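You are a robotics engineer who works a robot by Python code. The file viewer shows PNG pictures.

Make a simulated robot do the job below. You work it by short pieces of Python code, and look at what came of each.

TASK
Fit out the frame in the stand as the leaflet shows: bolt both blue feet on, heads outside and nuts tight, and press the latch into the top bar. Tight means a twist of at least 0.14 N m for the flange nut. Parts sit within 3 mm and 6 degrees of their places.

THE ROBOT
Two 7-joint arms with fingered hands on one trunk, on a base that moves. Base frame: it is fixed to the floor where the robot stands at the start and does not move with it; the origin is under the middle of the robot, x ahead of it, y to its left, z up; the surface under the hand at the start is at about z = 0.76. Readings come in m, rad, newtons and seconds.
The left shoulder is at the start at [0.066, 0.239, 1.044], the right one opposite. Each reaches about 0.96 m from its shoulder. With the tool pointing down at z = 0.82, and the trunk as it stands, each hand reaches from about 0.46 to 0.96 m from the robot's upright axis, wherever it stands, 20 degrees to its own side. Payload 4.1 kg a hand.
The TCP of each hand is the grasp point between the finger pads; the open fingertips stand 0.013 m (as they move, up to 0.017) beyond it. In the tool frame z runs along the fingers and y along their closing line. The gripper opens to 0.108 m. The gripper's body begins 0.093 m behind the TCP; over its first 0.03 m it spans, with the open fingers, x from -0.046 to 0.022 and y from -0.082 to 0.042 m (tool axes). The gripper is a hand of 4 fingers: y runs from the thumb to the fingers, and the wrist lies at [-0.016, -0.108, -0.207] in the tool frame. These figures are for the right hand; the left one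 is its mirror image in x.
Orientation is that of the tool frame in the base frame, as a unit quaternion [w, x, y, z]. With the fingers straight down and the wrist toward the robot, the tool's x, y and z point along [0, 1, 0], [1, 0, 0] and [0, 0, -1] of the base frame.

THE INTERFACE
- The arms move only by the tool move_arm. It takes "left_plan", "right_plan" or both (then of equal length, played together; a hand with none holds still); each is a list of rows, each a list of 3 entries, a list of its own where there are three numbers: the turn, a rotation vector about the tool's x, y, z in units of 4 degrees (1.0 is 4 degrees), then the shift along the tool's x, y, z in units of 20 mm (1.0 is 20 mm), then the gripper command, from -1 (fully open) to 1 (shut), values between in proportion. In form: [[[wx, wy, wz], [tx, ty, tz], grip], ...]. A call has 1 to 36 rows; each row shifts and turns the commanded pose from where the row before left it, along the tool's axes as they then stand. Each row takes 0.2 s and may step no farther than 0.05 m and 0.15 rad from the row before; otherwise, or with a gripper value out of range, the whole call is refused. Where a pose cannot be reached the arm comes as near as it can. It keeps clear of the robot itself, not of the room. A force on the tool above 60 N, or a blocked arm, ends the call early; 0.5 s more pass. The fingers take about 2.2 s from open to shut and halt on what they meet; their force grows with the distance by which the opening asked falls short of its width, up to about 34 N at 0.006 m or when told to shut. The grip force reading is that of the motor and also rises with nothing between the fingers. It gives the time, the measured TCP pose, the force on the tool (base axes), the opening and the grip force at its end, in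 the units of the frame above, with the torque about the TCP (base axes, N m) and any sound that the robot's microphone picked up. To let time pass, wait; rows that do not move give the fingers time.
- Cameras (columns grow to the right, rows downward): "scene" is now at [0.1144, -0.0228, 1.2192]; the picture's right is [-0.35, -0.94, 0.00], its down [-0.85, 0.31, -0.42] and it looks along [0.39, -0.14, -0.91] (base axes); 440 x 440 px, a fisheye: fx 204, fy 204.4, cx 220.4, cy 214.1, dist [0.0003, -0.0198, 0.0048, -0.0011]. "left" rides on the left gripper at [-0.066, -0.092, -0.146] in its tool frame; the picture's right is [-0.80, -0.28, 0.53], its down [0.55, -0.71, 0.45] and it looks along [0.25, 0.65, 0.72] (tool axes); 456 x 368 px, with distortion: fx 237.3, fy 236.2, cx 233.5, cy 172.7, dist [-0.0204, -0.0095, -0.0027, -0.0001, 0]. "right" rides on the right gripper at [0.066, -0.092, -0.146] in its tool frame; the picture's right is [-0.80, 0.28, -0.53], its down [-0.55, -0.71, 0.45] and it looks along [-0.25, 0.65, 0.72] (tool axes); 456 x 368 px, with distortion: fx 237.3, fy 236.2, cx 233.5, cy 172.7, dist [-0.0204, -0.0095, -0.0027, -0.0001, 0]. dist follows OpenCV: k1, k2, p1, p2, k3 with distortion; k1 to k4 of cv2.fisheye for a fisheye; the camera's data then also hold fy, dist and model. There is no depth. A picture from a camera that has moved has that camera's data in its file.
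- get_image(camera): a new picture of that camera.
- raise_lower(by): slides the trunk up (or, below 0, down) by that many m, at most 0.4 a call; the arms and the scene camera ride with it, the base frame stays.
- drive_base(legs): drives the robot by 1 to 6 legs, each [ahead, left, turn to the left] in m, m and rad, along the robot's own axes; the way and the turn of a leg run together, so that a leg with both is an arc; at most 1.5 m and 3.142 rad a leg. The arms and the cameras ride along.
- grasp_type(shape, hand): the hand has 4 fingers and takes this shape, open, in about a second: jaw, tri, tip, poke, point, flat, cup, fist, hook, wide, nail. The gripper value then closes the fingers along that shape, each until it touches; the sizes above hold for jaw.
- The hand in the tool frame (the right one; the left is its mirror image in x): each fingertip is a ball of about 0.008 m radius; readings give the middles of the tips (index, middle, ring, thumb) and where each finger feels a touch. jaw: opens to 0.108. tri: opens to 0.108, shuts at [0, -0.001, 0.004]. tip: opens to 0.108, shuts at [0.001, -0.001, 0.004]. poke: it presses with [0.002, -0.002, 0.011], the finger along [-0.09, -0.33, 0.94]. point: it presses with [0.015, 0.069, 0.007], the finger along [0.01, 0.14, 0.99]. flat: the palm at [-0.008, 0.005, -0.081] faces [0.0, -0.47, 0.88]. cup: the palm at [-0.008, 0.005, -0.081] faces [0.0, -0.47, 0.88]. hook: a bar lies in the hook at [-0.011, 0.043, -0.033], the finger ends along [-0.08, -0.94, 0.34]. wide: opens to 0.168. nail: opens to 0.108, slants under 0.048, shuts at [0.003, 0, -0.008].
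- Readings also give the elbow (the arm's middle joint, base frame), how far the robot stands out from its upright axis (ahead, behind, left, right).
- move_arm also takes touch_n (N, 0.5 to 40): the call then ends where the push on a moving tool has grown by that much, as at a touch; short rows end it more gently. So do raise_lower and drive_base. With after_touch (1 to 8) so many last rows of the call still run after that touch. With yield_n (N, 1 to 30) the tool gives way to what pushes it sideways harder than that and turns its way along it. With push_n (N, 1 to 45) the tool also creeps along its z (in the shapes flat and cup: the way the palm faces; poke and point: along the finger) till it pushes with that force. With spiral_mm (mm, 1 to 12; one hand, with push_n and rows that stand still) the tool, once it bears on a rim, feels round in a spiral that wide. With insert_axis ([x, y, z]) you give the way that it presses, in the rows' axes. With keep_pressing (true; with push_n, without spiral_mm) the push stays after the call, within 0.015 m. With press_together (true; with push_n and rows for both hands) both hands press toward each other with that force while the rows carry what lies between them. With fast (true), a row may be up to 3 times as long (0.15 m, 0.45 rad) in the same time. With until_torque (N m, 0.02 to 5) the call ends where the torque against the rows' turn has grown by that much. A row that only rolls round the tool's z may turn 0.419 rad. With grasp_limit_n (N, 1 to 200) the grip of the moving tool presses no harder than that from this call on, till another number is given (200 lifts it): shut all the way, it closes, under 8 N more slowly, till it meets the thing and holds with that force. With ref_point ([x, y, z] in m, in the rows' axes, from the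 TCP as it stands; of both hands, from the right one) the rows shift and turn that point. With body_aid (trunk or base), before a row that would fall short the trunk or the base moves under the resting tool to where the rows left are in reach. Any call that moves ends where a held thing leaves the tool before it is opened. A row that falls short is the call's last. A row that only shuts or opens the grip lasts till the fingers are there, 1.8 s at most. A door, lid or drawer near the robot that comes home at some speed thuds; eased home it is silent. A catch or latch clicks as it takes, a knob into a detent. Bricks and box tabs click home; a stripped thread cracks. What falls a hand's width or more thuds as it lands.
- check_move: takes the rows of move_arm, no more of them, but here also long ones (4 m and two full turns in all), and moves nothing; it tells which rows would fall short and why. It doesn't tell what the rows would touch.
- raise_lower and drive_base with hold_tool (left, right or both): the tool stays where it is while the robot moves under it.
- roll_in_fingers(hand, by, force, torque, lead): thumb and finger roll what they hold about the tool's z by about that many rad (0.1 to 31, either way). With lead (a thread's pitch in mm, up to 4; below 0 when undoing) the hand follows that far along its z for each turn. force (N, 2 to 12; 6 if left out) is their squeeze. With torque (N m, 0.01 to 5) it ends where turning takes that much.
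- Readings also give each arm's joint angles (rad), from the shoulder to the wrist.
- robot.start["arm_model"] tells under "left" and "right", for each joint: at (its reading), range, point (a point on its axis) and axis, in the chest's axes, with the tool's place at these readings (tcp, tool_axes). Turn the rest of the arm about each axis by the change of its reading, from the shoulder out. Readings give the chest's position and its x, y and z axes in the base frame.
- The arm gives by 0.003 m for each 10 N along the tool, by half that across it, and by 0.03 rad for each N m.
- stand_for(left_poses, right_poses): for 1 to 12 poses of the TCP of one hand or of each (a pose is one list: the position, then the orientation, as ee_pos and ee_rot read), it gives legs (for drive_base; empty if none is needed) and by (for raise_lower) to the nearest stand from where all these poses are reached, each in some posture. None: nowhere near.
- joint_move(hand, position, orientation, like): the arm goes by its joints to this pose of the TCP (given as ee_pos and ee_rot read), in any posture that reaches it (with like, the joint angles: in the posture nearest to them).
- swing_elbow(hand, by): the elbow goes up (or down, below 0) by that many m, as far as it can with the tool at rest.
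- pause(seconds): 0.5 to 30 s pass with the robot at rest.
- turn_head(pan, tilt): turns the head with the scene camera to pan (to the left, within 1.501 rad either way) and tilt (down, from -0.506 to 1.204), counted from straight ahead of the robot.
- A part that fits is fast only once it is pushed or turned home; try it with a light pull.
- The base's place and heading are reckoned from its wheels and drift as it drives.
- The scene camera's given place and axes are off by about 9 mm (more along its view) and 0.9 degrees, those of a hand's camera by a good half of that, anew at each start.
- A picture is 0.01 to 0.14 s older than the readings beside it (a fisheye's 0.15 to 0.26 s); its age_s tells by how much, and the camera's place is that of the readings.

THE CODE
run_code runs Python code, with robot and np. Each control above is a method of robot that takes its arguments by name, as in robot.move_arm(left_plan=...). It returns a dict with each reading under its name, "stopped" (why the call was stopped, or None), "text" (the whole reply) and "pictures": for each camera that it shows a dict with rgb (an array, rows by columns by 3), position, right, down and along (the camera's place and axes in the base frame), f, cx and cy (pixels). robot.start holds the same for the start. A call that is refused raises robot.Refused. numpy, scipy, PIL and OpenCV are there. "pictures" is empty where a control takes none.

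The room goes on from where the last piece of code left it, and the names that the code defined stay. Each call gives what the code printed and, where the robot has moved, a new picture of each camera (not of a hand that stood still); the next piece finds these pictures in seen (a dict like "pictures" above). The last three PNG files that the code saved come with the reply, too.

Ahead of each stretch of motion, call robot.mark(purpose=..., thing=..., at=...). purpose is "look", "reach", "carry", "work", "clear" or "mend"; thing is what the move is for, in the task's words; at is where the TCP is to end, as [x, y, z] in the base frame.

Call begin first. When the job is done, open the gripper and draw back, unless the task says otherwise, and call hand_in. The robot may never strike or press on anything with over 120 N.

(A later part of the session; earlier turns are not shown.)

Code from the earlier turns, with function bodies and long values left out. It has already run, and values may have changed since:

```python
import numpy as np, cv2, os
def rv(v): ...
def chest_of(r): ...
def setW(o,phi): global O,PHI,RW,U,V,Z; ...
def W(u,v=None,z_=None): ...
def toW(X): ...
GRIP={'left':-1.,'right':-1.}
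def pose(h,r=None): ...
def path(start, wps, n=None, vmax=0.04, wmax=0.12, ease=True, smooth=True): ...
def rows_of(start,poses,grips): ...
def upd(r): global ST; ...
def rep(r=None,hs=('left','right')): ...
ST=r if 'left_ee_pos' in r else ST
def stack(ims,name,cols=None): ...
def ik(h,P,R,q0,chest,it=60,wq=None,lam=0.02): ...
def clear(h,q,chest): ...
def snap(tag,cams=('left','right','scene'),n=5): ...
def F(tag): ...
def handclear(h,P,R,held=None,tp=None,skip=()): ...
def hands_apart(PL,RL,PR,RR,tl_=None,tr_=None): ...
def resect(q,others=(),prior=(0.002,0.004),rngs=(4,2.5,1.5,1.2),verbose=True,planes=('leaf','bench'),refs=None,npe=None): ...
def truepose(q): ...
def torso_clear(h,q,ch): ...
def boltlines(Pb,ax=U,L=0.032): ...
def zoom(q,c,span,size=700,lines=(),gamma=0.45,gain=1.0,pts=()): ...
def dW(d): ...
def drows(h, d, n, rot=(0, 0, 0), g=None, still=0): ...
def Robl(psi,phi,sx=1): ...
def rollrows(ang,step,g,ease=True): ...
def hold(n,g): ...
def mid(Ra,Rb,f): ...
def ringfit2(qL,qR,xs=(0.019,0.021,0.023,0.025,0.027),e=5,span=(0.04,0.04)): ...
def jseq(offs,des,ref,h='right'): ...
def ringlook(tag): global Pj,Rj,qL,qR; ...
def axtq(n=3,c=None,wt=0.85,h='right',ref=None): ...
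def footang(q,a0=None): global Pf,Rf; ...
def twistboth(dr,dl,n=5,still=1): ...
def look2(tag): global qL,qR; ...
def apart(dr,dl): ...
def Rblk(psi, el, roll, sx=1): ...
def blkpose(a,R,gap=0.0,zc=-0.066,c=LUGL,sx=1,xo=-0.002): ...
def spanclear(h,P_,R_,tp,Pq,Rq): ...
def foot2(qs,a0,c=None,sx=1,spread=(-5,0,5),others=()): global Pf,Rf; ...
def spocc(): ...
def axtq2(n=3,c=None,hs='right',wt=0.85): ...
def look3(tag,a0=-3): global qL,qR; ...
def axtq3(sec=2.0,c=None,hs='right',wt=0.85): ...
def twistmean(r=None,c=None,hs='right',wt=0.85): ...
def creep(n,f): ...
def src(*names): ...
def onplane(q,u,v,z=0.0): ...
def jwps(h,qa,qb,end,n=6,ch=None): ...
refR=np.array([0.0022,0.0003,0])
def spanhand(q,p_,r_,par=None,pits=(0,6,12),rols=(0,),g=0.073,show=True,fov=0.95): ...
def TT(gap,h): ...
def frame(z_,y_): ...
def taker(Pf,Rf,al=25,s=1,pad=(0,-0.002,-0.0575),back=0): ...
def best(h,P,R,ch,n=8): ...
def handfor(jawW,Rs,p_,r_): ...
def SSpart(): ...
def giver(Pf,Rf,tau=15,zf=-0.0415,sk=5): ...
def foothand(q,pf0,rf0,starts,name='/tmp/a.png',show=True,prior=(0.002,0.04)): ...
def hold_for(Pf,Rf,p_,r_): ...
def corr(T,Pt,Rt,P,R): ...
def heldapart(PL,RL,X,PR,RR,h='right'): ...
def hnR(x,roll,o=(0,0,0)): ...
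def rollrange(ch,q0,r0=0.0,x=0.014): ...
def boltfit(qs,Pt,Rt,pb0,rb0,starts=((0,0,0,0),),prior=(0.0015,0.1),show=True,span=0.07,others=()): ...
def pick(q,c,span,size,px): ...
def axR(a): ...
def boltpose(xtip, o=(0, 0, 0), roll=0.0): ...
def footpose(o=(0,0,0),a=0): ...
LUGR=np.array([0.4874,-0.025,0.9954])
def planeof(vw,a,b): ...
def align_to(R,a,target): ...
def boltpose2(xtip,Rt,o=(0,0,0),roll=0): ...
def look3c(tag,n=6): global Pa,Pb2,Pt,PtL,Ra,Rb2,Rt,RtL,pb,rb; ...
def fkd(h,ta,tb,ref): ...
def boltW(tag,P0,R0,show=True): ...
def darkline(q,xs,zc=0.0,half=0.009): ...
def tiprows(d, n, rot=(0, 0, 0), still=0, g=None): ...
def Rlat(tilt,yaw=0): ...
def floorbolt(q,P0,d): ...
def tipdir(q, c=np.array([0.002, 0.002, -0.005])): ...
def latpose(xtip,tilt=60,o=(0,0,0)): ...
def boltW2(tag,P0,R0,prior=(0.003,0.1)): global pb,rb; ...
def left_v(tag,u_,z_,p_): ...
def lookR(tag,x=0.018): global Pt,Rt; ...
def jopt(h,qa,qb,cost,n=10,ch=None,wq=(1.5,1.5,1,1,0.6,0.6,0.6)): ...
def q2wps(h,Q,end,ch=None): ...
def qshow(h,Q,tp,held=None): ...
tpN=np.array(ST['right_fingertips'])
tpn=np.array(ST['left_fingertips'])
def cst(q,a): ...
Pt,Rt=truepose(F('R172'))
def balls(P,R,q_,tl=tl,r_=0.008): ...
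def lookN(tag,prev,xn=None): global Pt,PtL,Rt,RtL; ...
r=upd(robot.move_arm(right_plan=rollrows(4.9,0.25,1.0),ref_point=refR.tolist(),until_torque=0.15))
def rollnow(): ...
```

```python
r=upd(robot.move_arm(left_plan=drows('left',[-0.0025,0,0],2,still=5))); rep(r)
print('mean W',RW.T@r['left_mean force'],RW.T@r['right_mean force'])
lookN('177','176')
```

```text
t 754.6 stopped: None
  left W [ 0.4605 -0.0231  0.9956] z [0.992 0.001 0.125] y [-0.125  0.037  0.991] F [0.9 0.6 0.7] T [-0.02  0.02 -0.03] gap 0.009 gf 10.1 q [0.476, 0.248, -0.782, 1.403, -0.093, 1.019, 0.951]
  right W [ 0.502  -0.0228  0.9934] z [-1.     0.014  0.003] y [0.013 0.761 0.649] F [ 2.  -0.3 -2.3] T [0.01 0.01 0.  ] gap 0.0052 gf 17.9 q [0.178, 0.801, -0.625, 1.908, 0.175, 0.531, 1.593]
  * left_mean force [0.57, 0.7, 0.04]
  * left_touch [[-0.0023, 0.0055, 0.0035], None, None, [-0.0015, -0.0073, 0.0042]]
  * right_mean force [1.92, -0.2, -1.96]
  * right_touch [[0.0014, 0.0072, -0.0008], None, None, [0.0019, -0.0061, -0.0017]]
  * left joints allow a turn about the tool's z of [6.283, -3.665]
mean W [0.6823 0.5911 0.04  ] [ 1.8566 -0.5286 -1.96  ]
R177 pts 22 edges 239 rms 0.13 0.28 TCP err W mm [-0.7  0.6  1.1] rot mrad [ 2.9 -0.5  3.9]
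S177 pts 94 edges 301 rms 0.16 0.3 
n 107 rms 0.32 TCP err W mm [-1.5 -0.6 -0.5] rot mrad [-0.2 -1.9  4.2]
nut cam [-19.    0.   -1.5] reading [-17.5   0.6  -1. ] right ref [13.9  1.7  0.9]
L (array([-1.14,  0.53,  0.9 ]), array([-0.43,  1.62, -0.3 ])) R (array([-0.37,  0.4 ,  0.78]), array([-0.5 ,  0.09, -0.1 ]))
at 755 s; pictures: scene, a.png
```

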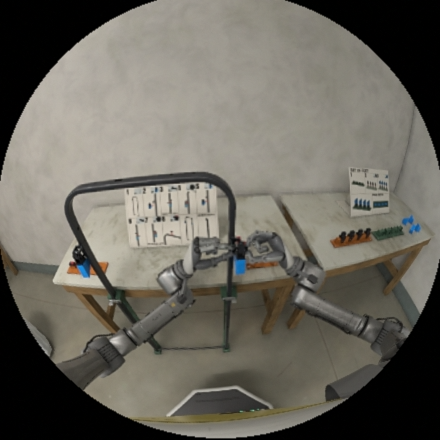

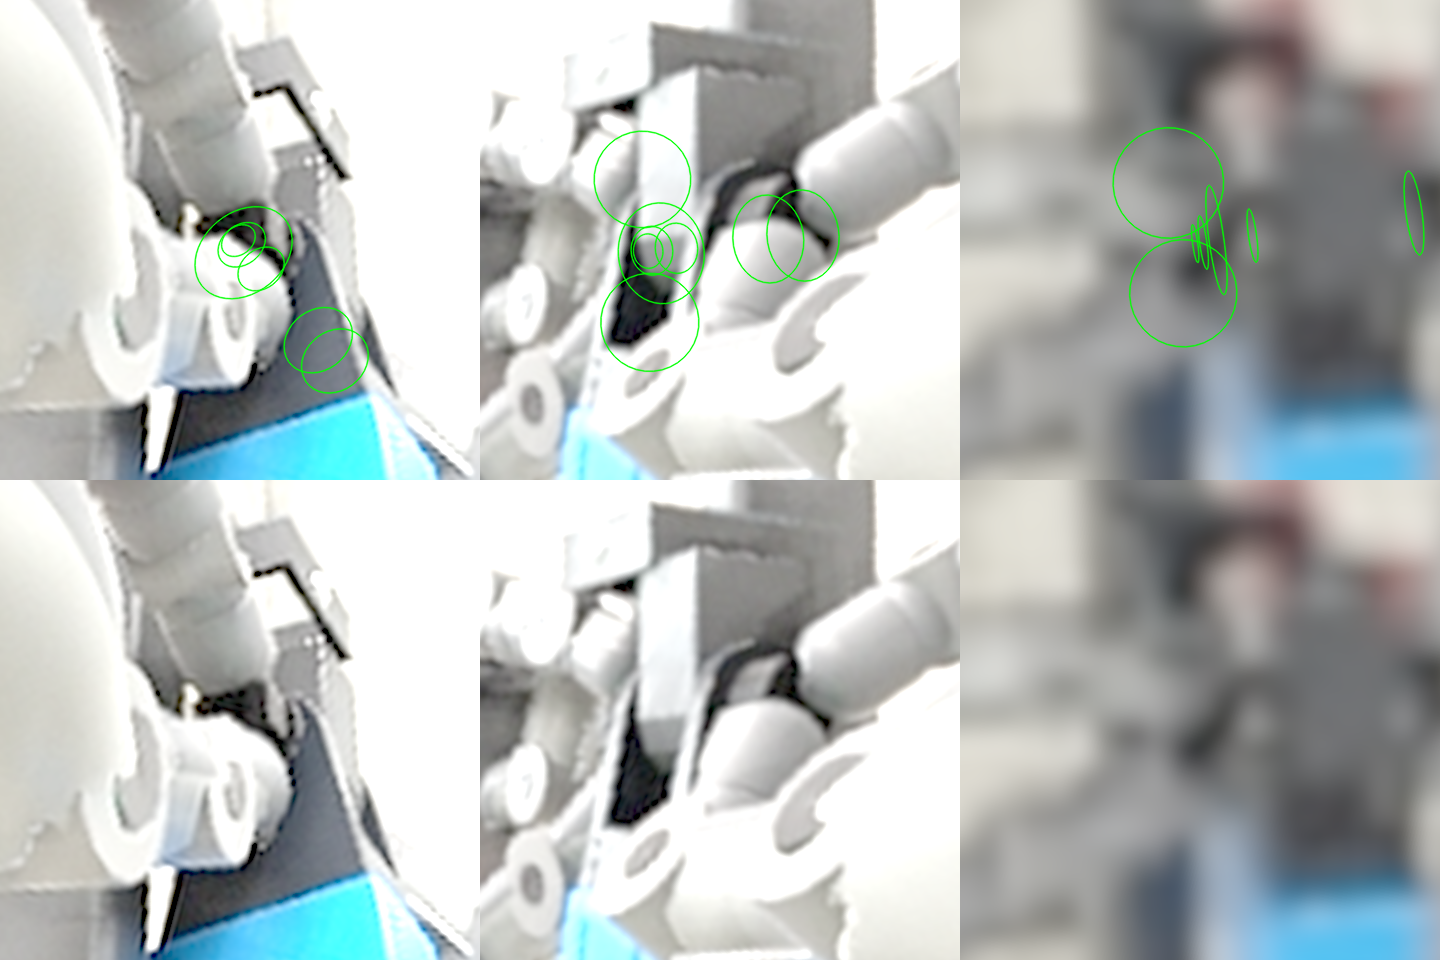

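```python
def backstroke(ang,d=(0,0,0),gap=0.022):
    g=1-2*gap/0.108
    rows=drows('right',d,2,g=g)+rollrows(-ang,0.39,g)
    r=upd(robot.move_arm(right_plan=rows,ref_point=refR.tolist())); GRIP['right']=g; return r
def stroke(ang,dl=0.0012,lim=18,tq=0.15,step=0.27):
    r=upd(robot.move_arm(right_plan=hold(1,1.0),grasp_limit_n=lim)); GRIP['right']=1.0
    print('grip',r['right_finger_gap'],r.get('right_touch'),'F',(RW.T@r.get('right_mean force',r['right_force'])).round(1))
    if not r.get('right_touch') or r['right_finger_gap']<0.002: print('no good grip'); return r
    rp=rollrows(ang,step,1.0); kw={}
    r=upd(robot.move_arm(right_plan=rp,ref_point=refR.tolist(),until_torque=tq)); rep(r); return r
r=backstroke(4.9,(0.0003,-0.0005,-0.0008)); print(rollnow(),toW(pose('right')[0]+pose('right')[1]@refR)-LUGR)
r=upd(robot.move_arm(right_plan=hold(1,1.0),grasp_limit_n=18)); GRIP['right']=1.0
print('grip',r['right_finger_gap'],r.get('right_touch'),'F',(RW.T@r.get('right_mean force',r['right_force'])).round(1))
if r.get('right_touch') and r['right_finger_gap']>0.002:
    r=upd(robot.move_arm(left_plan=drows('left',[0.002,0,0],2)))
    r=upd(robot.move_arm(right_plan=rollrows(4.9,0.27,1.0),ref_point=refR.tolist(),until_torque=0.15)); rep(r)
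lookN('178','177')
```

```text
0.6742907517447593 [ 0.0132 -0.0021  0.0003]
grip 0.0099 [[0.0061, 0.0073, -0.0031], None, None, [0.0066, -0.0047, -0.0026]] F [ 0.5 -0.6 -1. ]
t 770.7 stopped: None
  left W [ 0.4612 -0.0228  0.9952] z [0.992 0.005 0.123] y [-0.123  0.037  0.992] F [-0.8 -1.1 -1. ] T [0.04 0.02 0.03] gap 0.0083 gf 9.7 q [0.476, 0.246, -0.784, 1.398, -0.091, 1.023, 0.949]
  right W [ 0.5015 -0.0232  0.9905] z [-1.     0.011  0.004] y [0.011 0.765 0.644] F [ 4.5 -1.  -5.4] T [ 0.09  0.1  -0.04] gap 0.007 gf 5.7 q [0.173, 0.794, -0.62, 1.895, 0.155, 0.538, 1.614]
  * left_touch [[-0.0006, 0.0055, 0.0039], None, None, [-0.0007, -0.0085, 0.0037]]
  * right_touch [[0.0048, 0.0063, -0.0047], None, None, [0.0066, -0.0048, -0.0027]]
  * right joints allow a turn about the tool's z of [3.665, -5.76]
R178 pts 26 edges 236 rms 0.18 0.27 TCP err W mm [1.  2.9 1.1] rot mrad [-1.3 -0.3  1.7]
S178 pts 91 edges 297 rms 0.15 0.28 
n 80 rms 0.28 TCP err W mm [1.3 1.2 1.6] rot mrad [ 6.5 -0.3 -1.3]
nut cam [-15.4   2.1   0.2] reading [-16.7   0.9  -1.4] right ref [15.1  3.5 -2. ]
L (array([ 1.12,  0.26, -1.36]), array([ 0.76,  0.31, -0.42])) R (array([ 1.91,  0.95, -3.92]), array([-0.47, -0.41, -2.89]))
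at 771 s; pictures: scene, right, a.png
```

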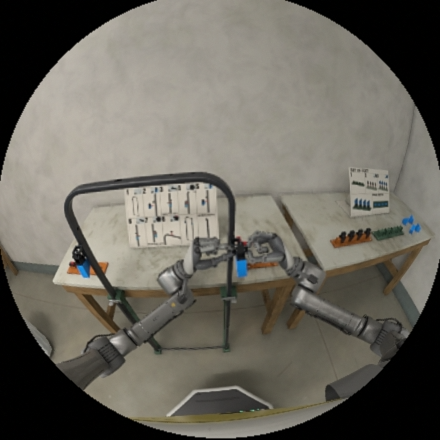

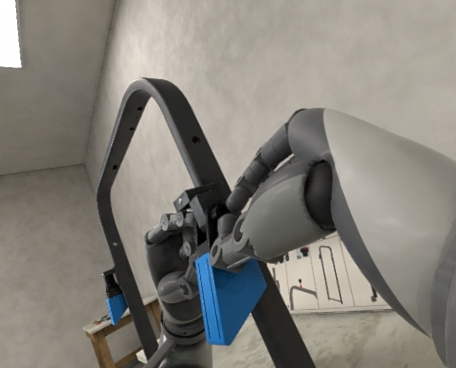

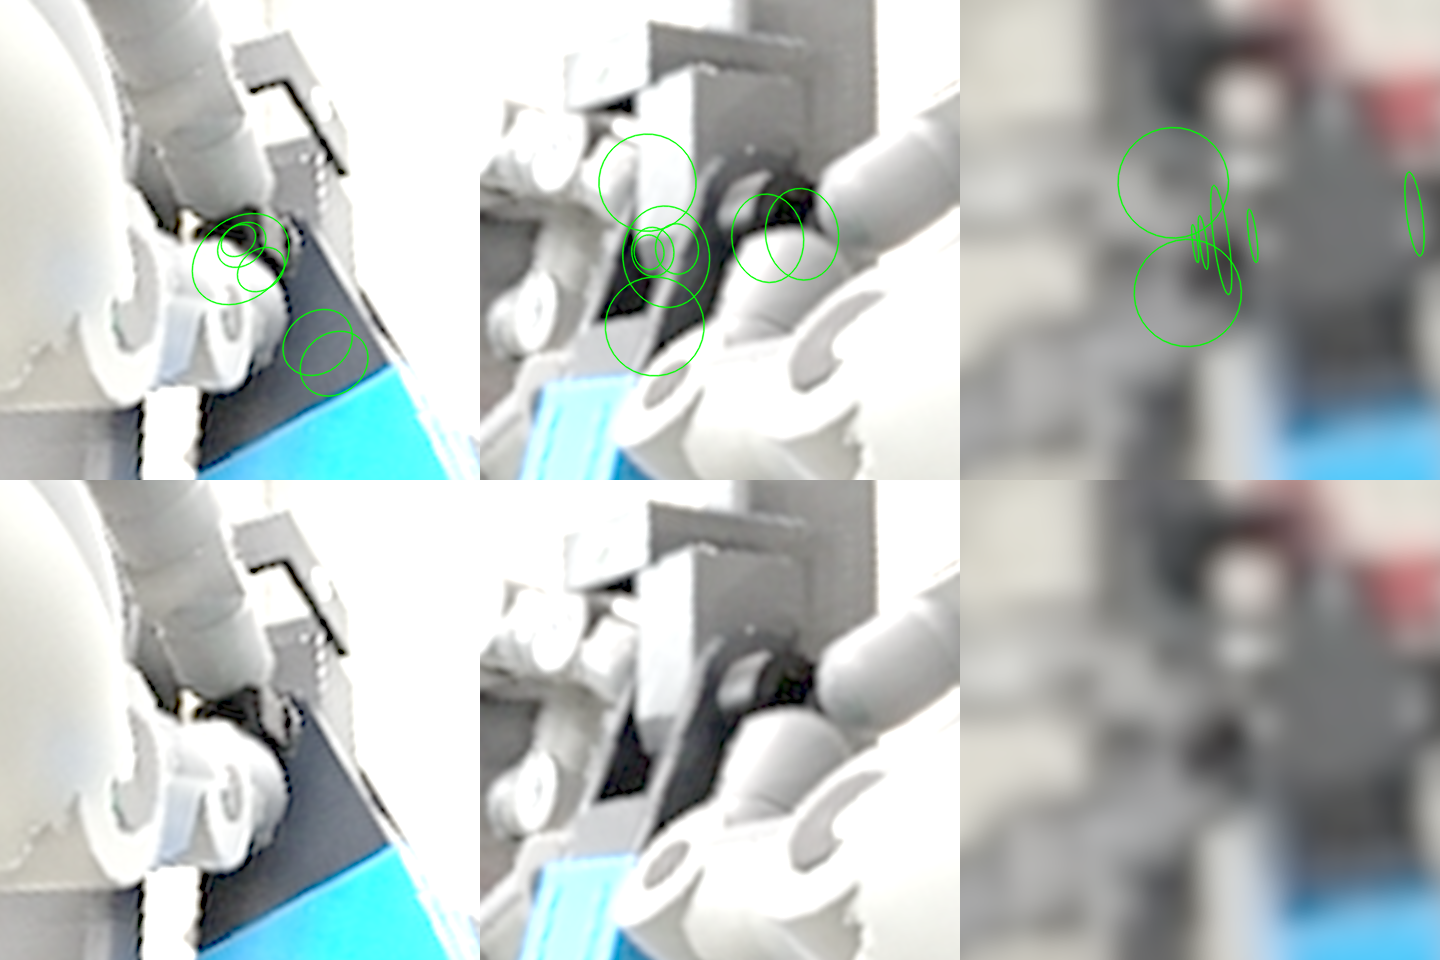

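```python
g22=1-2*0.022/0.108
r=upd(robot.move_arm(right_plan=drows('right',[0.001,-0.0015,0.0025],3,g=g22))); GRIP['right']=g22
r=upd(robot.move_arm(left_plan=drows('left',[-0.004,0,0.0008],3,still=5))); rep(r)
print('mean W',RW.T@r['left_mean force'])
lookN('179','178')
```

```text
t 778.3 stopped: None
  left W [ 0.4597 -0.025   0.9957] z [0.992 0.002 0.124] y [-0.124  0.036  0.992] F [ 2.6  0.  -0.1] T [ 0.02  0.01 -0.01] gap 0.0079 gf 10.1 q [0.476, 0.25, -0.782, 1.401, -0.091, 1.023, 0.951]
  right W [ 0.5023 -0.0258  0.9959] z [-1.     0.008  0.003] y [0.008 0.765 0.644] F [ 0.1  1.  -0.3] T [-0.   -0.01  0.02] gap 0.0211 gf 0.0 q [0.169, 0.801, -0.614, 1.915, 0.157, 0.527, 1.618]
  * left_mean force [2.39, 0.55, 0.03]
  * left_touch [[-0.0007, 0.0044, 0.0046], None, None, [0.0005, -0.0077, 0.004]]
  * right_mean force [-0.06, 0.22, 0.0]
  * left joints allow a turn about the tool's z of [6.283, -3.665]
mean W [2.4491 0.129  0.03  ]
R179 pts 20 edges 246 rms 0.16 0.29 TCP err W mm [0.7 1.9 1.3] rot mrad [1.1 1.5 1.1]
S179 pts 89 edges 307 rms 0.13 0.3 
n 104 rms 0.29 TCP err W mm [-0.1  2.7  1.9] rot mrad [ 3.4 -1.7  1.1]
nut cam [-18.3   1.4   1. ] reading [-18.2  -1.3  -0.9] right ref [15.6 -0.   3.7]
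L (array([-2.8 , -0.92,  1.49]), array([-1.5 , -2.2 ,  0.51])) R (array([-0.69, -4.48,  6.64]), array([ 0.87, -2.59,  5.4 ]))
at 779 s; pictures: scene, right, a.png
```

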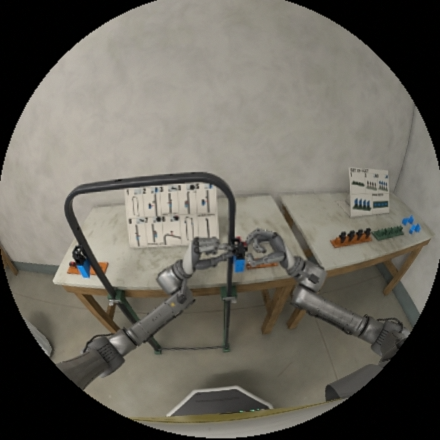

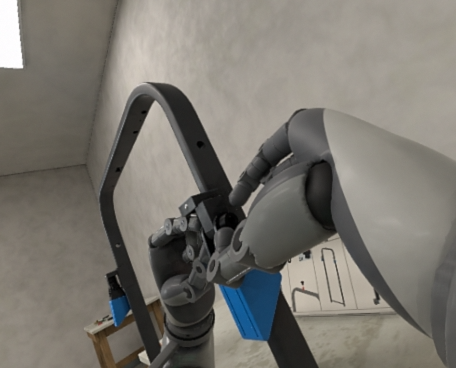

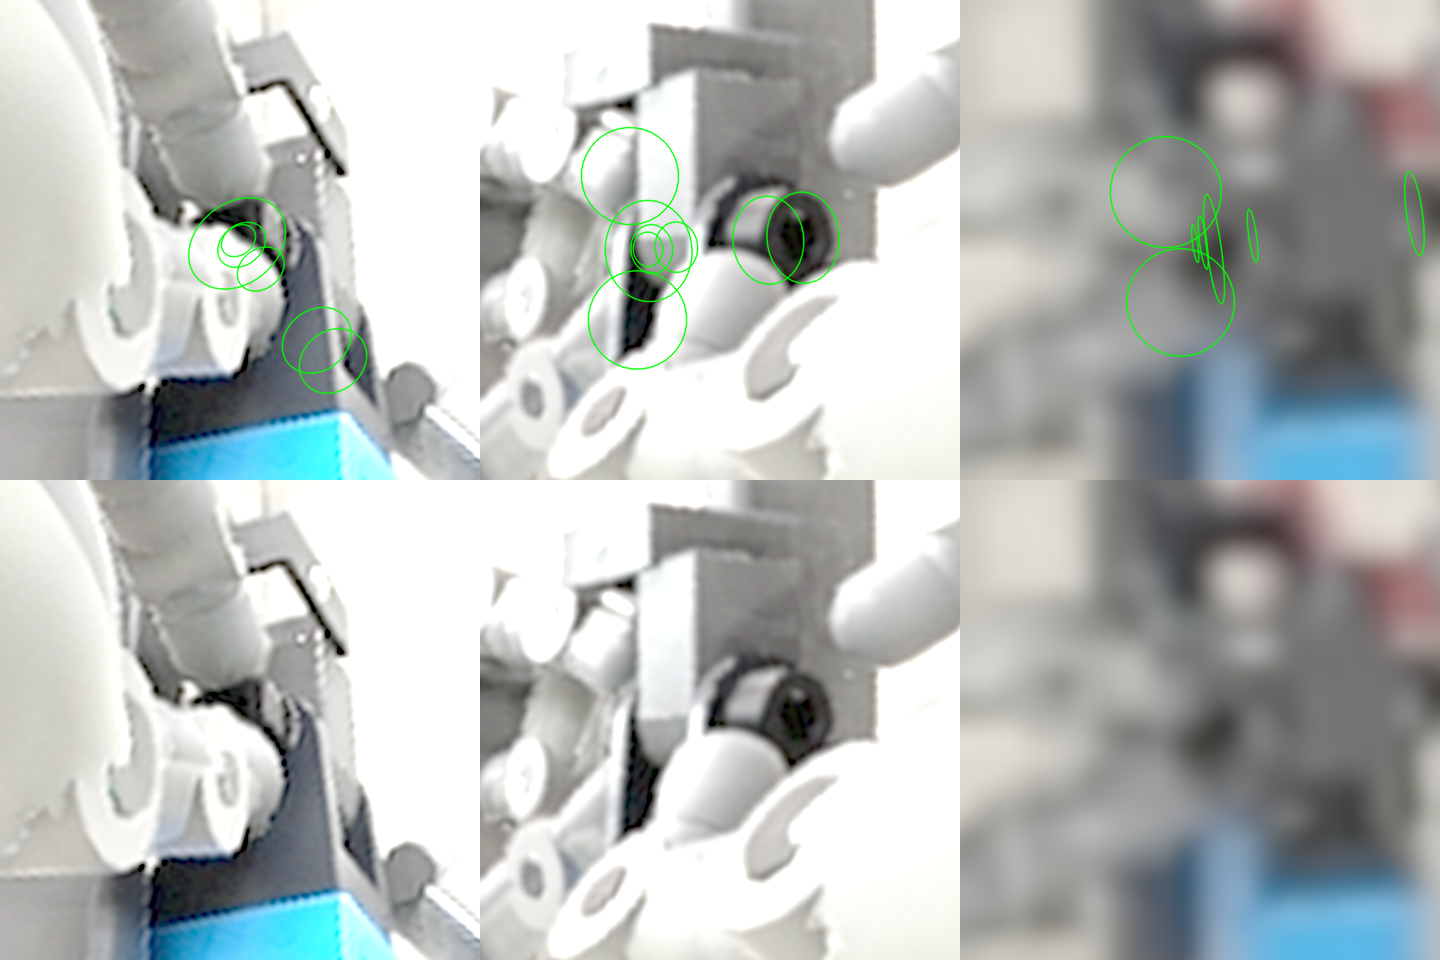

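```python
ch=chest_of(ST); qL=np.array(ST['left_joint angles'])
PL,RL=pose('left'); pc=np.array([-0.0005,-0.0014,0.0042]); Cn=PL+RL@pc
RO=Robl(60,18,-1)
def pivot_poses(n,dd):
    w=np.ones(n); w[0]=w[-1]=0.5; f=np.cumsum(w)/w.sum(); o=[]
    for x in f:
        R_=mid(RL,RO,x); o.append((Cn+dW(dd)*min(1,x*3)-R_@pc,R_))
    return o
def rollposes(ang,n,d=(0,0,0),h='right',ref=None):
    ref=refR if ref is None else ref; P,R=pose(h); C=P+R@ref; w=np.ones(n); w[0]=w[-1]=0.5; f=np.cumsum(w)/w.sum()
    return [(C+dW(d)*x-R@rv([0,0,ang*x])@ref,R@rv([0,0,ang*x])) for x in f]
N=15; pl=pivot_poses(N,[0.0025,0,0]); pr=rollposes(-4.9,N,[-0.001,0.0025,-0.0014])
lp=rows_of((PL,RL),pl,[1.0]*N); rp=rows_of(pose('right'),pr,[g22]*N)
print(robot.check_move(left_plan=lp,right_plan=rp)['text'])
q=qL
for (P_,R_),(P2,R2) in list(zip(pl,pr))[::2]:
    q,e=ik('left',P_,R_,q,ch); print(q.round(2),round(e,4),handclear('left',P_,R_,tp=tpn,skip=('lugR','tubeR')),clear('left',q,ch)[:2],round(torso_clear('left',q,ch),3),hands_apart(P_,R_,P2,R2,tl_=tpn,tr_=tpN))
```

```text
every row is in reach
left fingertips at the last pose, as now bent (base frame): [[0.833, 0.872, 1.006], [0.8, 0.819, 0.979], [0.78, 0.818, 0.977], [0.831, 0.878, 0.984]]
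right fingertips at the last pose, as now bent (base frame): [[0.873, 0.896, 0.986], [0.92, 0.879, 0.99], [0.931, 0.867, 0.979], [0.88, 0.867, 1.007]]
[ 0.46  0.24 -0.77  1.41 -0.1   1.    0.92] 0.0 (-0.0012, 'th1-sleeveR') (np.float64(0.046), 'wr-postR') 0.177 (0.0222, 'th1-th1')
[ 0.38  0.2  -0.72  1.49 -0.14  0.91  0.81] 0.0 (-0.0019, 'th1-sleeveR') (np.float64(0.049), 'wr-postR') 0.152 (0.0193, 'th1-th1')
[ 0.3   0.15 -0.68  1.54 -0.19  0.84  0.69] 0.0 (-0.0025, 'th1-sleeveR') (np.float64(0.052), 'wr-lugR') 0.123 (0.0196, 'th1-th1')
[ 0.23  0.09 -0.64  1.59 -0.24  0.78  0.56] 0.0 (-0.003, 'th1-sleeveR') (np.float64(0.051), 'wr-lugR') 0.089 (0.0235, 'th1-th1')
[ 0.16  0.01 -0.61  1.61 -0.28  0.75  0.43] 0.0 (-0.0035, 'th1-sleeveR') (np.float64(0.049), 'wr-lugR') 0.051 (0.0232, 'th1-f1')
[ 0.09 -0.07 -0.58  1.63 -0.33  0.75  0.29] 0.0001 (-0.0039, 'th1-sleeveR') (np.float64(0.048), 'wr-lugR') 0.012 (0.0199, 'th1-f1')
[ 0.02 -0.16 -0.56  1.62 -0.37  0.76  0.15] 0.0001 (-0.0041, 'th1-sleeveR') (np.float64(0.045), 'wr-lugR') -0.029 (0.0193, 'th1-f1')
[-0.02 -0.23 -0.54  1.61 -0.39  0.79  0.04] 0.0 (-0.0043, 'th1-sleeveR') (np.float64(0.043), 'wr-lugR') -0.058 (0.0211, 'th1-f1')
at 783 s; pictures: scene
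```

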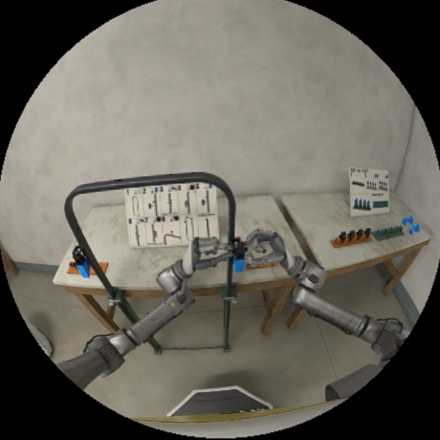

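```python
r=upd(robot.move_arm(left_plan=lp+hold(2,1.0),right_plan=rp+hold(2,g22),grasp_limit_n=13)); rep(r); print(toW(r['left_elbow']))
def lookO(tag):
    global Pt,Rt
    snap(tag,n=4)
    for c_ in 'RSL': resect(F(c_+tag))
    Pt,Rt=truepose(F('R'+tag)); print('right ref',((toW(Pt+Rt@refR)-LUGR)*1000).round(1),'roll',round(rollnow(),2))
    P_,R_=truepose(F('L'+tag)); print('left pinch',((toW(P_+R_@pc)-LUGR)*1000).round(1))
    ln=boltlines(W(LUGR+[0.0122,0,-0.0003]),-U,0.033); ims=[]
    for l_ in(ln,()):
        ims+=[zoom(F('L'+tag),W(LUGR+[-0.01,0,0]),0.07,size=480,gain=1.6,lines=l_),zoom(F('R'+tag),W(LUGR+[0.012,0,0]),0.07,size=480,gain=1.6,lines=l_),zoom(F('S'+tag),W(LUGR),0.1,size=480,gain=1.1,lines=l_)]
    stack(ims,'/tmp/a.png',3)
lookO('180')
```

```text
t 787.8 stopped: stopped in row 12 (left hand): the held thing left the tool; the commanded pose is now the measured one
  left W [ 0.457  -0.0245  0.9944] z [0.752 0.628 0.2  ] y [-0.081 -0.213  0.974] F [-0.8 -0.3  0.1] T [-0.03  0.02  0.  ] gap 0.0 gf 12.5 q [0.119, -0.016, -0.595, 1.634, -0.298, 0.744, 0.367]
  right W [ 0.5002 -0.024   0.9977] z [-1.     0.009  0.004] y [-0.008 -0.635 -0.773] F [-0.2 -0.1  0.1] T [ 0.02 -0.01  0.  ] gap 0.0219 gf 0.0 q [0.593, 0.757, -0.367, 1.525, -1.127, 1.688, -0.553]
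  * right_touch [[0.0035, 0.0155, -0.0006], None, None, None]
  * left joints allow a turn about the tool's z of [3.316, -0.349]
  * right joints allow a turn about the tool's z of [6.283, -2.443]
  * stopped in row 12 (left hand) the held thing left the tool; the commanded pose is now the measured one
[ 0.1606 -0.4261  0.8065]
R180 pts 71 edges 294 rms 0.18 0.23 TCP err W mm [ 2.3 -5.1  1. ] rot mrad [ 5.3  0.  -0.6]
S180 pts 97 edges 315 rms 0.17 0.3 
L180 pts 0 edges 64 rms None 0.27 TCP err W mm [ 2.1 -1.3  0.2] rot mrad [-1.7 -0.1  2.1]
right ref [15.2 -2.6  1.7] roll 2.26
left pinch [-24.8   1.8  -1.4]
at 788 s; pictures: scene, right, left, a.png
```

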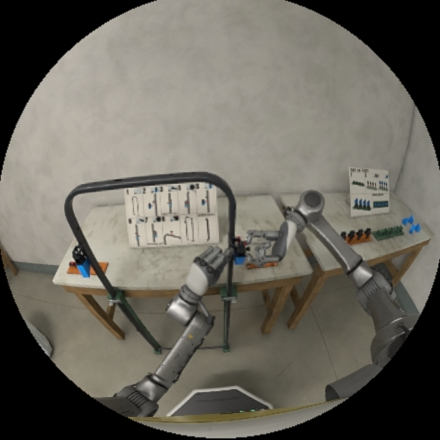

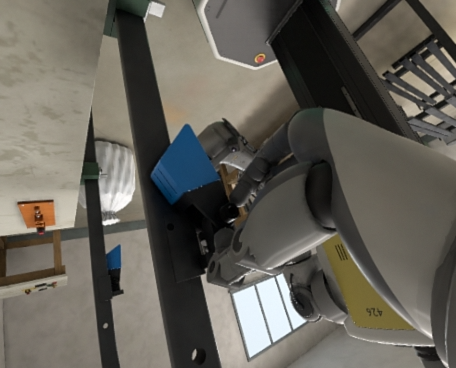

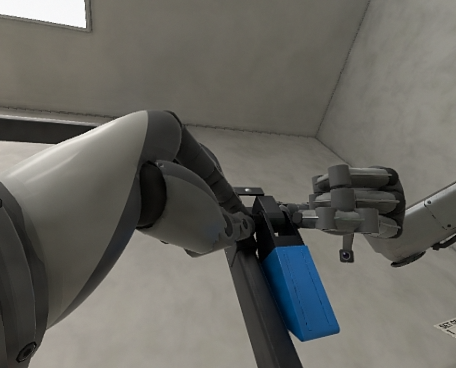

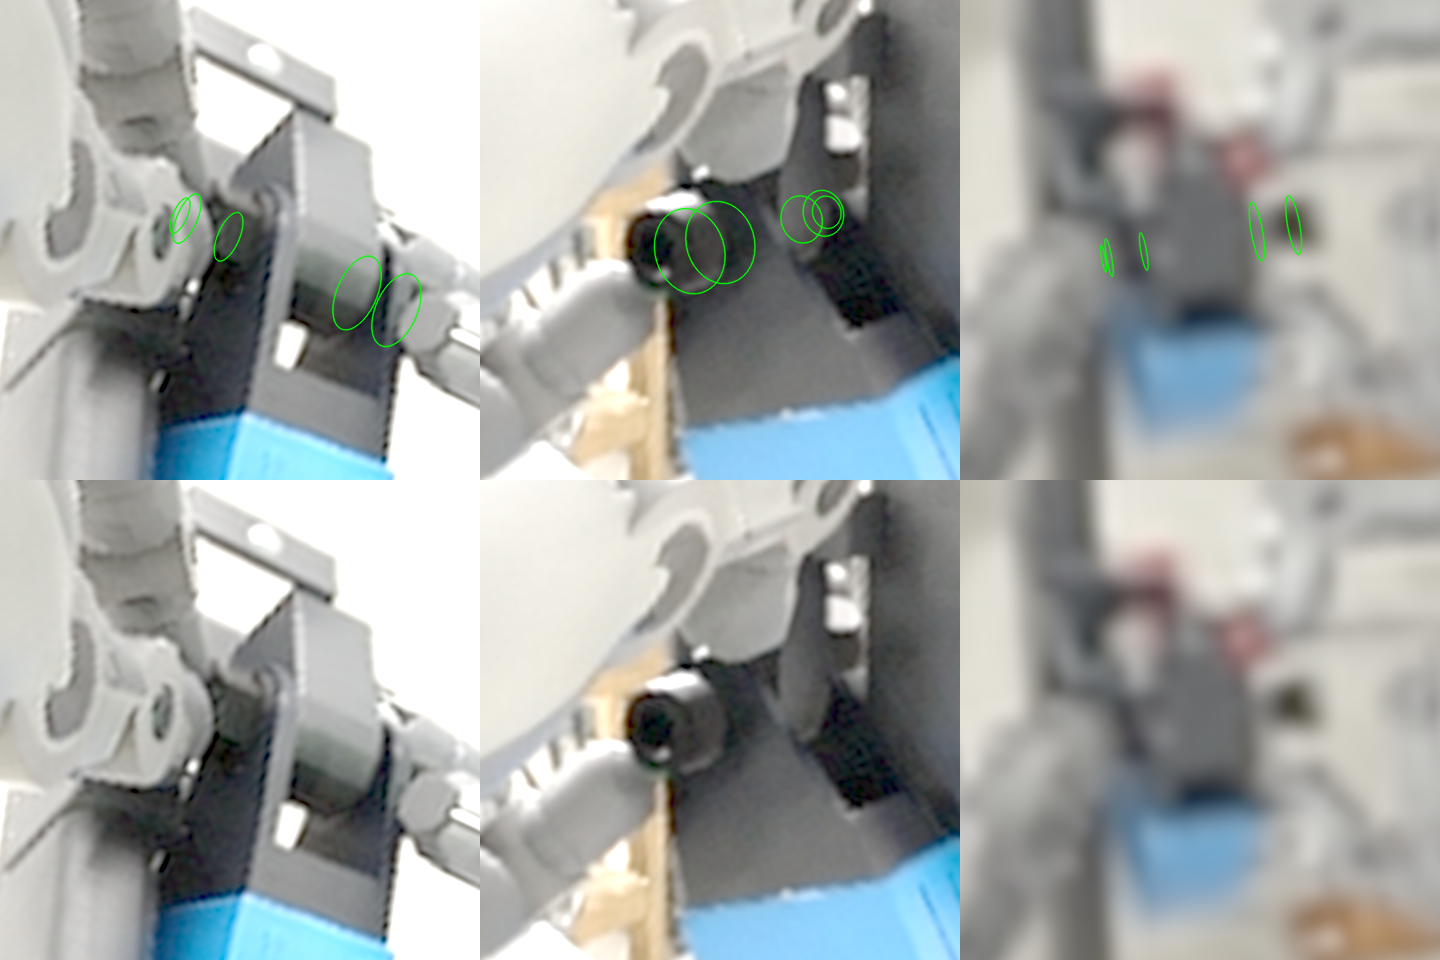

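```python
robot.mark(purpose='mend',thing='take hold of the second nut again',at=[float(x) for x in W(LUGR+[-0.0205,0,0])-RO@pc])
PL,RL=pose('left'); Pt_,Rt_=truepose(F('L180')); eL_=Pt_-PL
pc=np.array([-0.0005,-0.0005,0.004])
Ctg=W(LUGR+[-0.0205,0.0,-0.0003])-eL_*0.7
w1=(PL+dW([-0.001,-0.001,0]),RL)
gl22=1-2*0.021/0.108
pl=[w1]*2+path(w1,[(Ctg+dW([-0.003,0,0])-RO@pc,RO)],4,ease=False)+[(Ctg+dW([-0.0015,0,0])-RO@pc,RO)]+[(Ctg-RO@pc,RO)]*2
PR,RR=pose('right'); C=PR+RR@refR; d=toW(W(LUGR+[0.019,-0.0006,0.0008]))-toW(C); print(d)
pr=[(PR+dW([0.003,0,0]),RR)]+[(p+dW([0.003,0,0]),R_) for p,R_ in rollposes(-5.6-(rollnow()-2*np.pi),6,d-[0.003,0,0])]; pr+=[pr[-1]]*2
r=upd(robot.move_arm(left_plan=rows_of((PL,RL),pl,[gl22]*9),right_plan=rows_of((PR,RR),pr,[g22]*9))); GRIP['left']=gl22; rep(r)
lookO('181')
```

```text
[ 0.0062 -0.0031  0.0001]
t 790.5 stopped: None
  left W [ 0.4643 -0.0316  0.9927] z [0.5   0.822 0.271] y [ 0.    -0.314  0.95 ] F [-1.9 -0.4 -7.7] T [ 0.08 -0.05  0.  ] gap 0.0214 gf 0.0 q [0.038, -0.08, -0.693, 1.684, -0.063, 0.717, -0.225]
  right W [ 0.506  -0.0313  0.9955] z [-1.     0.011  0.007] y [ 0.004  0.776 -0.631] F [ 0.   0.1 -0.7] T [ 0.04 -0.01  0.03] gap 0.0216 gf 0.1 q [0.178, 0.686, -0.066, 1.97, -1.665, 1.018, -1.682]
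  * left_touch [[0.0012, 0.0254, 0.0013], None, None, None]
  * left joints allow a turn about the tool's z of [4.189, -0.175]
  * right joints allow a turn about the tool's z of [6.283, -0.873]
R181 pts 264 edges 314 rms 0.1 0.32 TCP err W mm [ 0.6  1.4 -1.8] rot mrad [-0.1 -0.6  0.5]
S181 pts 118 edges 319 rms 0.17 0.31 
L181 pts 0 edges 84 rms None 0.23 TCP err W mm [0.8 3.4 5.1] rot mrad [ 0.  -5.7  1.7]
right ref [19.3 -3.3 -0.2] roll 0.68
left pinch [-19.9   0.    3. ]
at 791 s; pictures: scene, right, left, a.png
```

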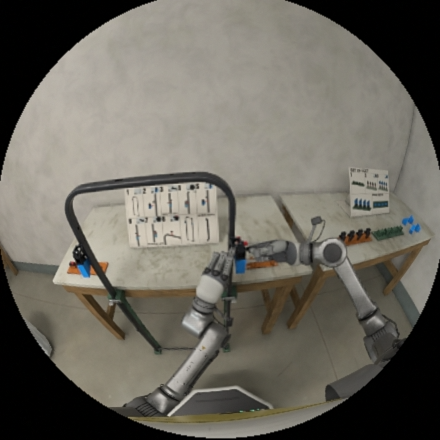

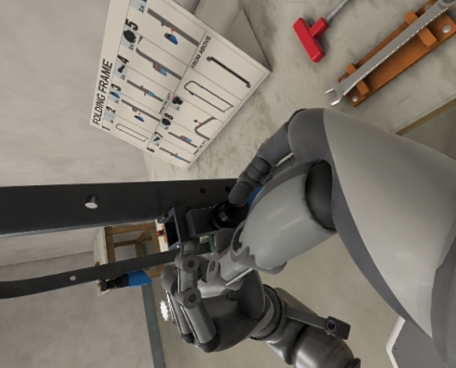

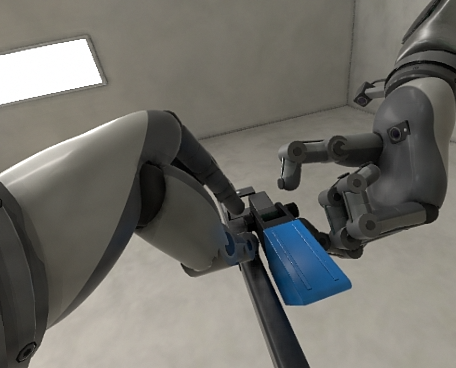

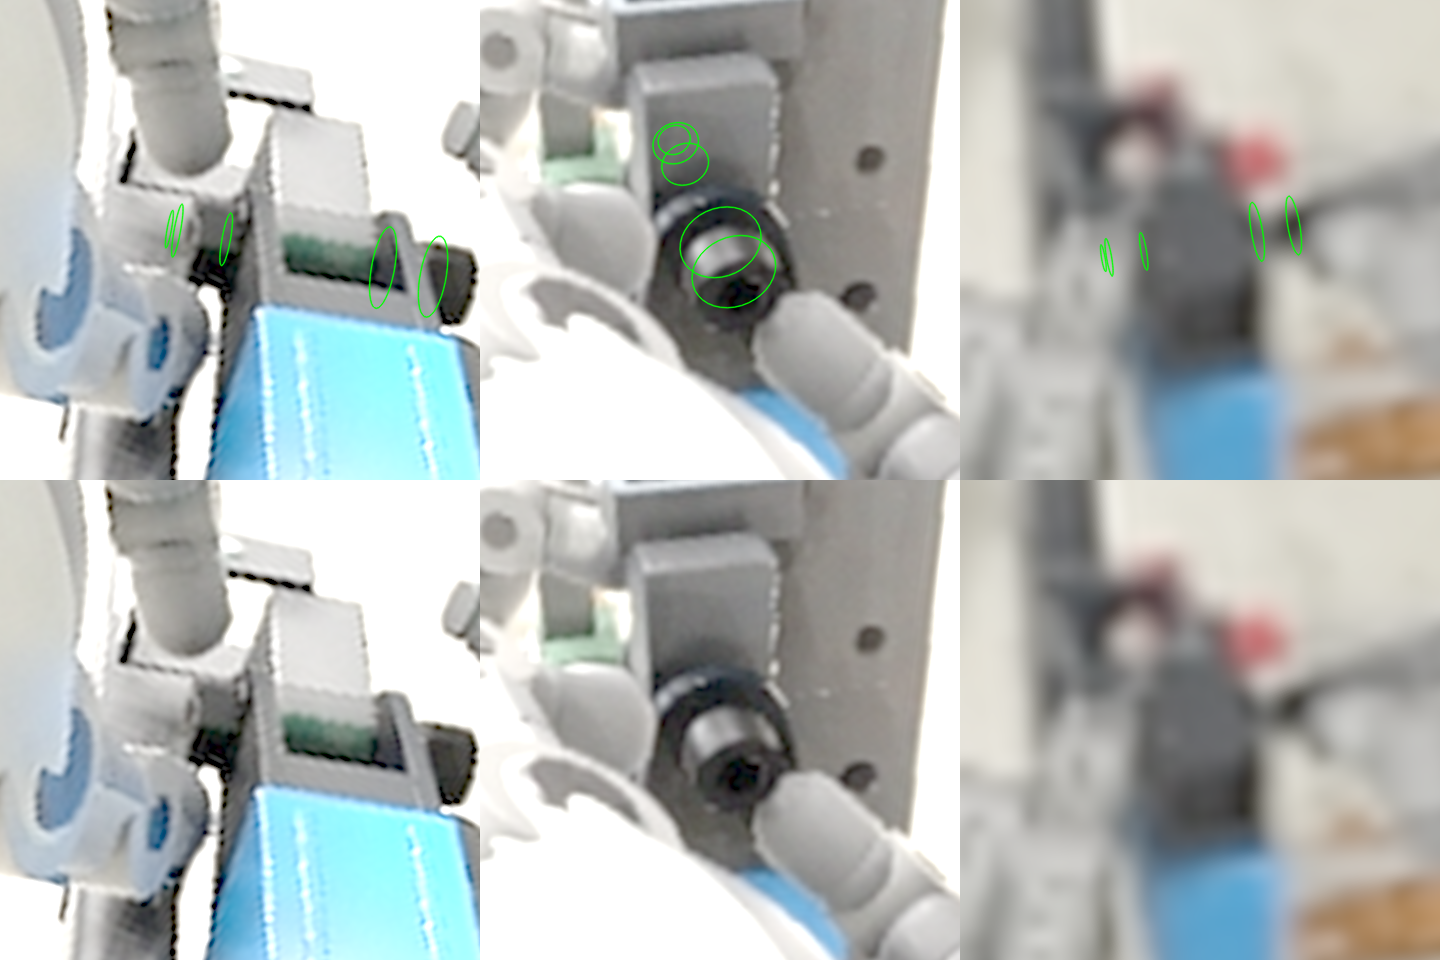

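```python
g165=1-2*0.0165/0.108
r=upd(robot.move_arm(left_plan=drows('left',[0.0008,0,-0.001],2,g=g165,still=2),right_plan=drows('right',[-0.0018,0.0033,0.0003],2,still=2))); GRIP['left']=g165; rep(r)
lookO('182'); P,R=pose('left'); print('reading pinch',((toW(P+R@pc)-LUGR)*1000).round(1),fkd('left','L181','L182',pc))
```

```text
t 796.0 stopped: None
  left W [ 0.4627 -0.0331  0.9948] z [0.5   0.822 0.274] y [-0.001 -0.316  0.949] F [-7.3 -3.8 -0.4] T [0.   0.01 0.01] gap 0.0144 gf 2.8 q [0.054, -0.054, -0.717, 1.698, 0.002, 0.71, -0.274]
  right W [ 0.5041 -0.0278  0.9964] z [-1.     0.011  0.007] y [ 0.004  0.776 -0.631] F [-0.   0.4  0.4] T [-0.02  0.    0.01] gap 0.0232 gf 0.0 q [0.19, 0.684, -0.072, 1.96, -1.667, 1.018, -1.682]
  * left_mean force [-5.34, -2.63, 0.11]
  * left_touch [[-0.0038, 0.0043, 0.0057], None, None, [-0.0031, -0.0061, 0.0061]]
  * right_mean force [0.45, 0.24, -0.08]
  * left joints allow a turn about the tool's z of [4.189, -0.175]
  * right joints allow a turn about the tool's z of [6.283, -0.873]
R182 pts 262 edges 305 rms 0.12 0.3 TCP err W mm [-0.6  1.2 -1.5] rot mrad [-0.5 -1.7 -1. ]
S182 pts 112 edges 313 rms 0.16 0.28 
L182 pts 0 edges 81 rms None 0.23 TCP err W mm [0.7 4.1 3.4] rot mrad [-1.8 -8.9 -0.5]
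right ref [16.1 -0.   1.1] roll 0.68
left pinch [-21.6  -0.8   3.3]
reading pinch [-22.3  -4.8  -0.1] (array([-1.56, -0.45,  0.75]), array([-1.57, -1.45,  2.11]))
at 796 s; pictures: scene, right, left, a.png
```

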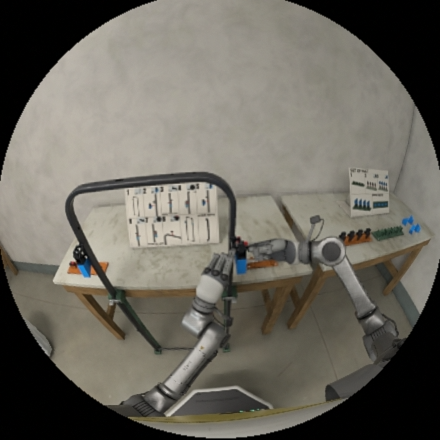

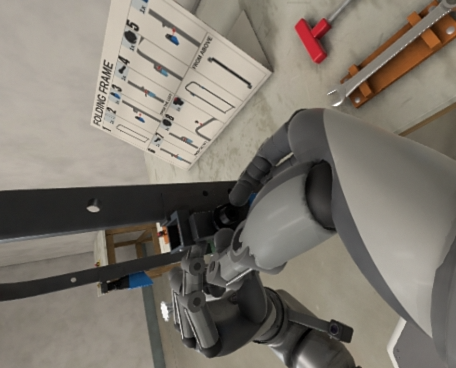

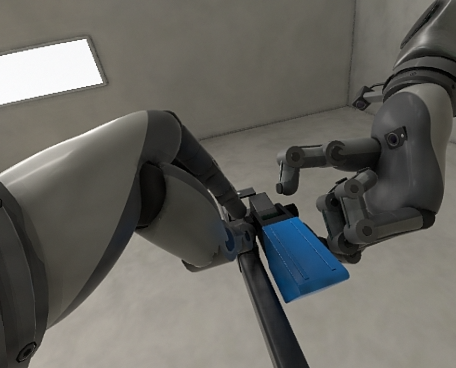

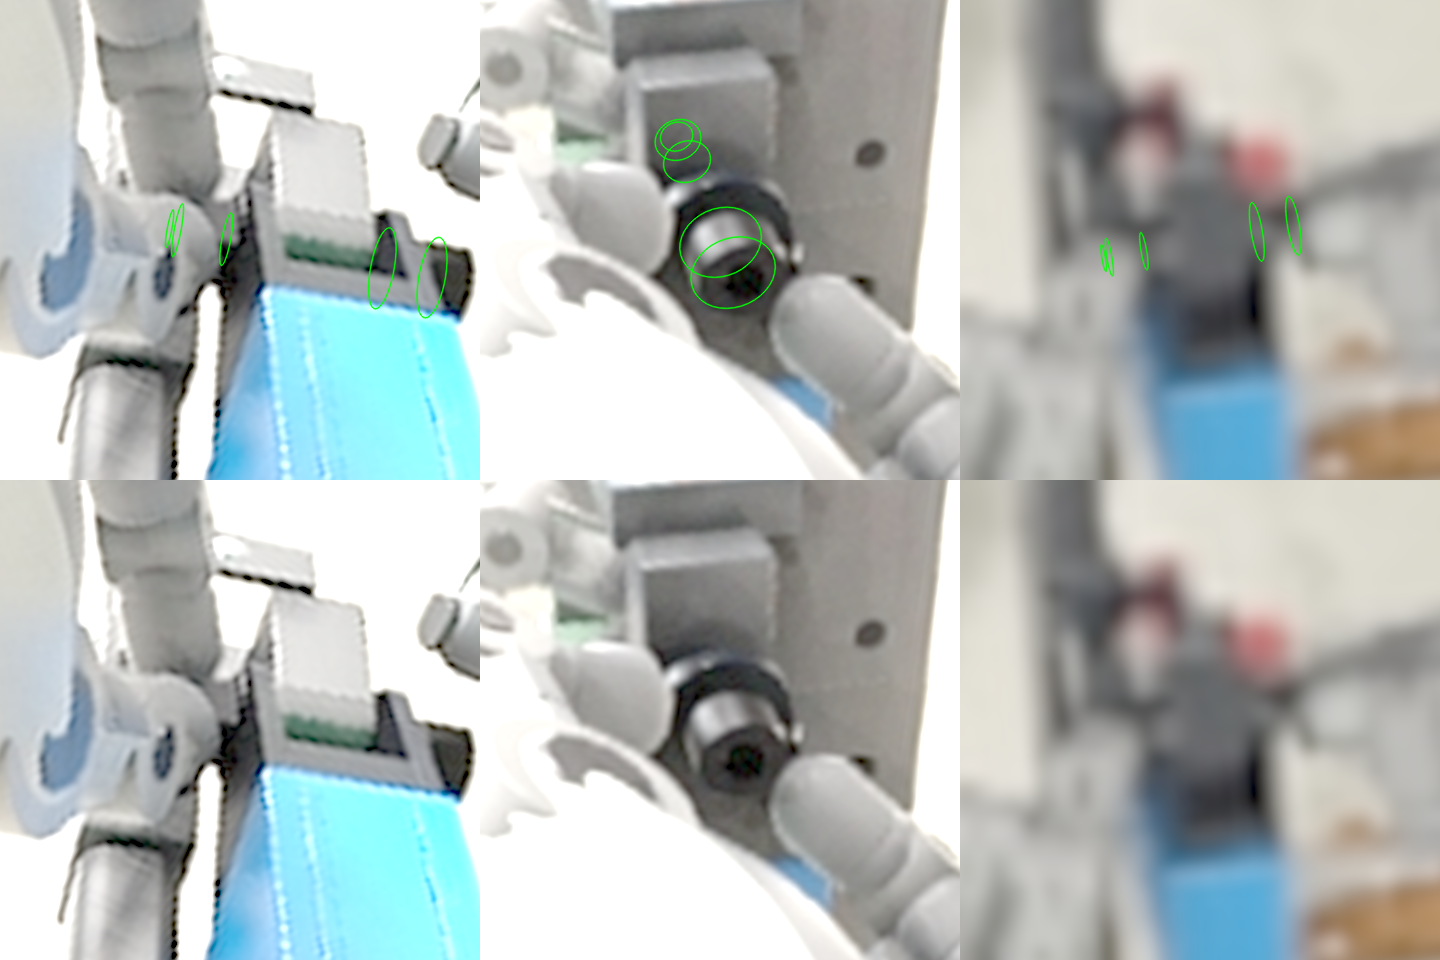

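```python
g195=1-2*0.020/0.108
r=upd(robot.move_arm(left_plan=drows('left',[0,0.0005,-0.0015],2,g=g195,still=2))); rep(r,['left'])
P,R=pose('left'); print('reading pinch',((toW(P+R@pc)-LUGR)*1000).round(1))
snap('183',('left',),n=3); resect(F('L183')); P_,R_=truepose(F('L183')); print('cam pinch',((toW(P_+R_@pc)-LUGR)*1000).round(1),fkd('left','L182','L183',pc))
stack([zoom(F('L183'),W(LUGR+[-0.01,0,0]),0.07,size=600,gain=1.6)],'/tmp/a.png',1)
```

```text
t 799.5 stopped: None
  left W [ 0.4649 -0.0291  0.9917] z [0.501 0.823 0.268] y [ 0.002 -0.312  0.95 ] F [-0.5 -0.8 -1. ] T [0.02 0.03 0.  ] gap 0.0213 gf 0.1 q [0.073, -0.033, -0.738, 1.702, 0.061, 0.705, -0.321]
  * left_mean force [0.35, -0.66, -0.83]
  * left_touch [[0.0014, 0.0276, 0.0013], None, None, [0.0072, -0.0204, 0.0121]]
  * right_mean force [0.14, -0.01, 0.0]
  * left joints allow a turn about the tool's z of [4.189, -0.349]
reading pinch [-20.   -0.9  -3.2]
L183 pts 0 edges 90 rms None 0.24 TCP err W mm [1.5 3.3 5.7] rot mrad [ 0.4 -6.   0.9]
cam pinch [-18.5   2.4   2.5] (array([ 2.44,  2.48, -2.08]), array([ 2.22,  3.98, -3.12]))
at 800 s; pictures: scene, left, a.png
```

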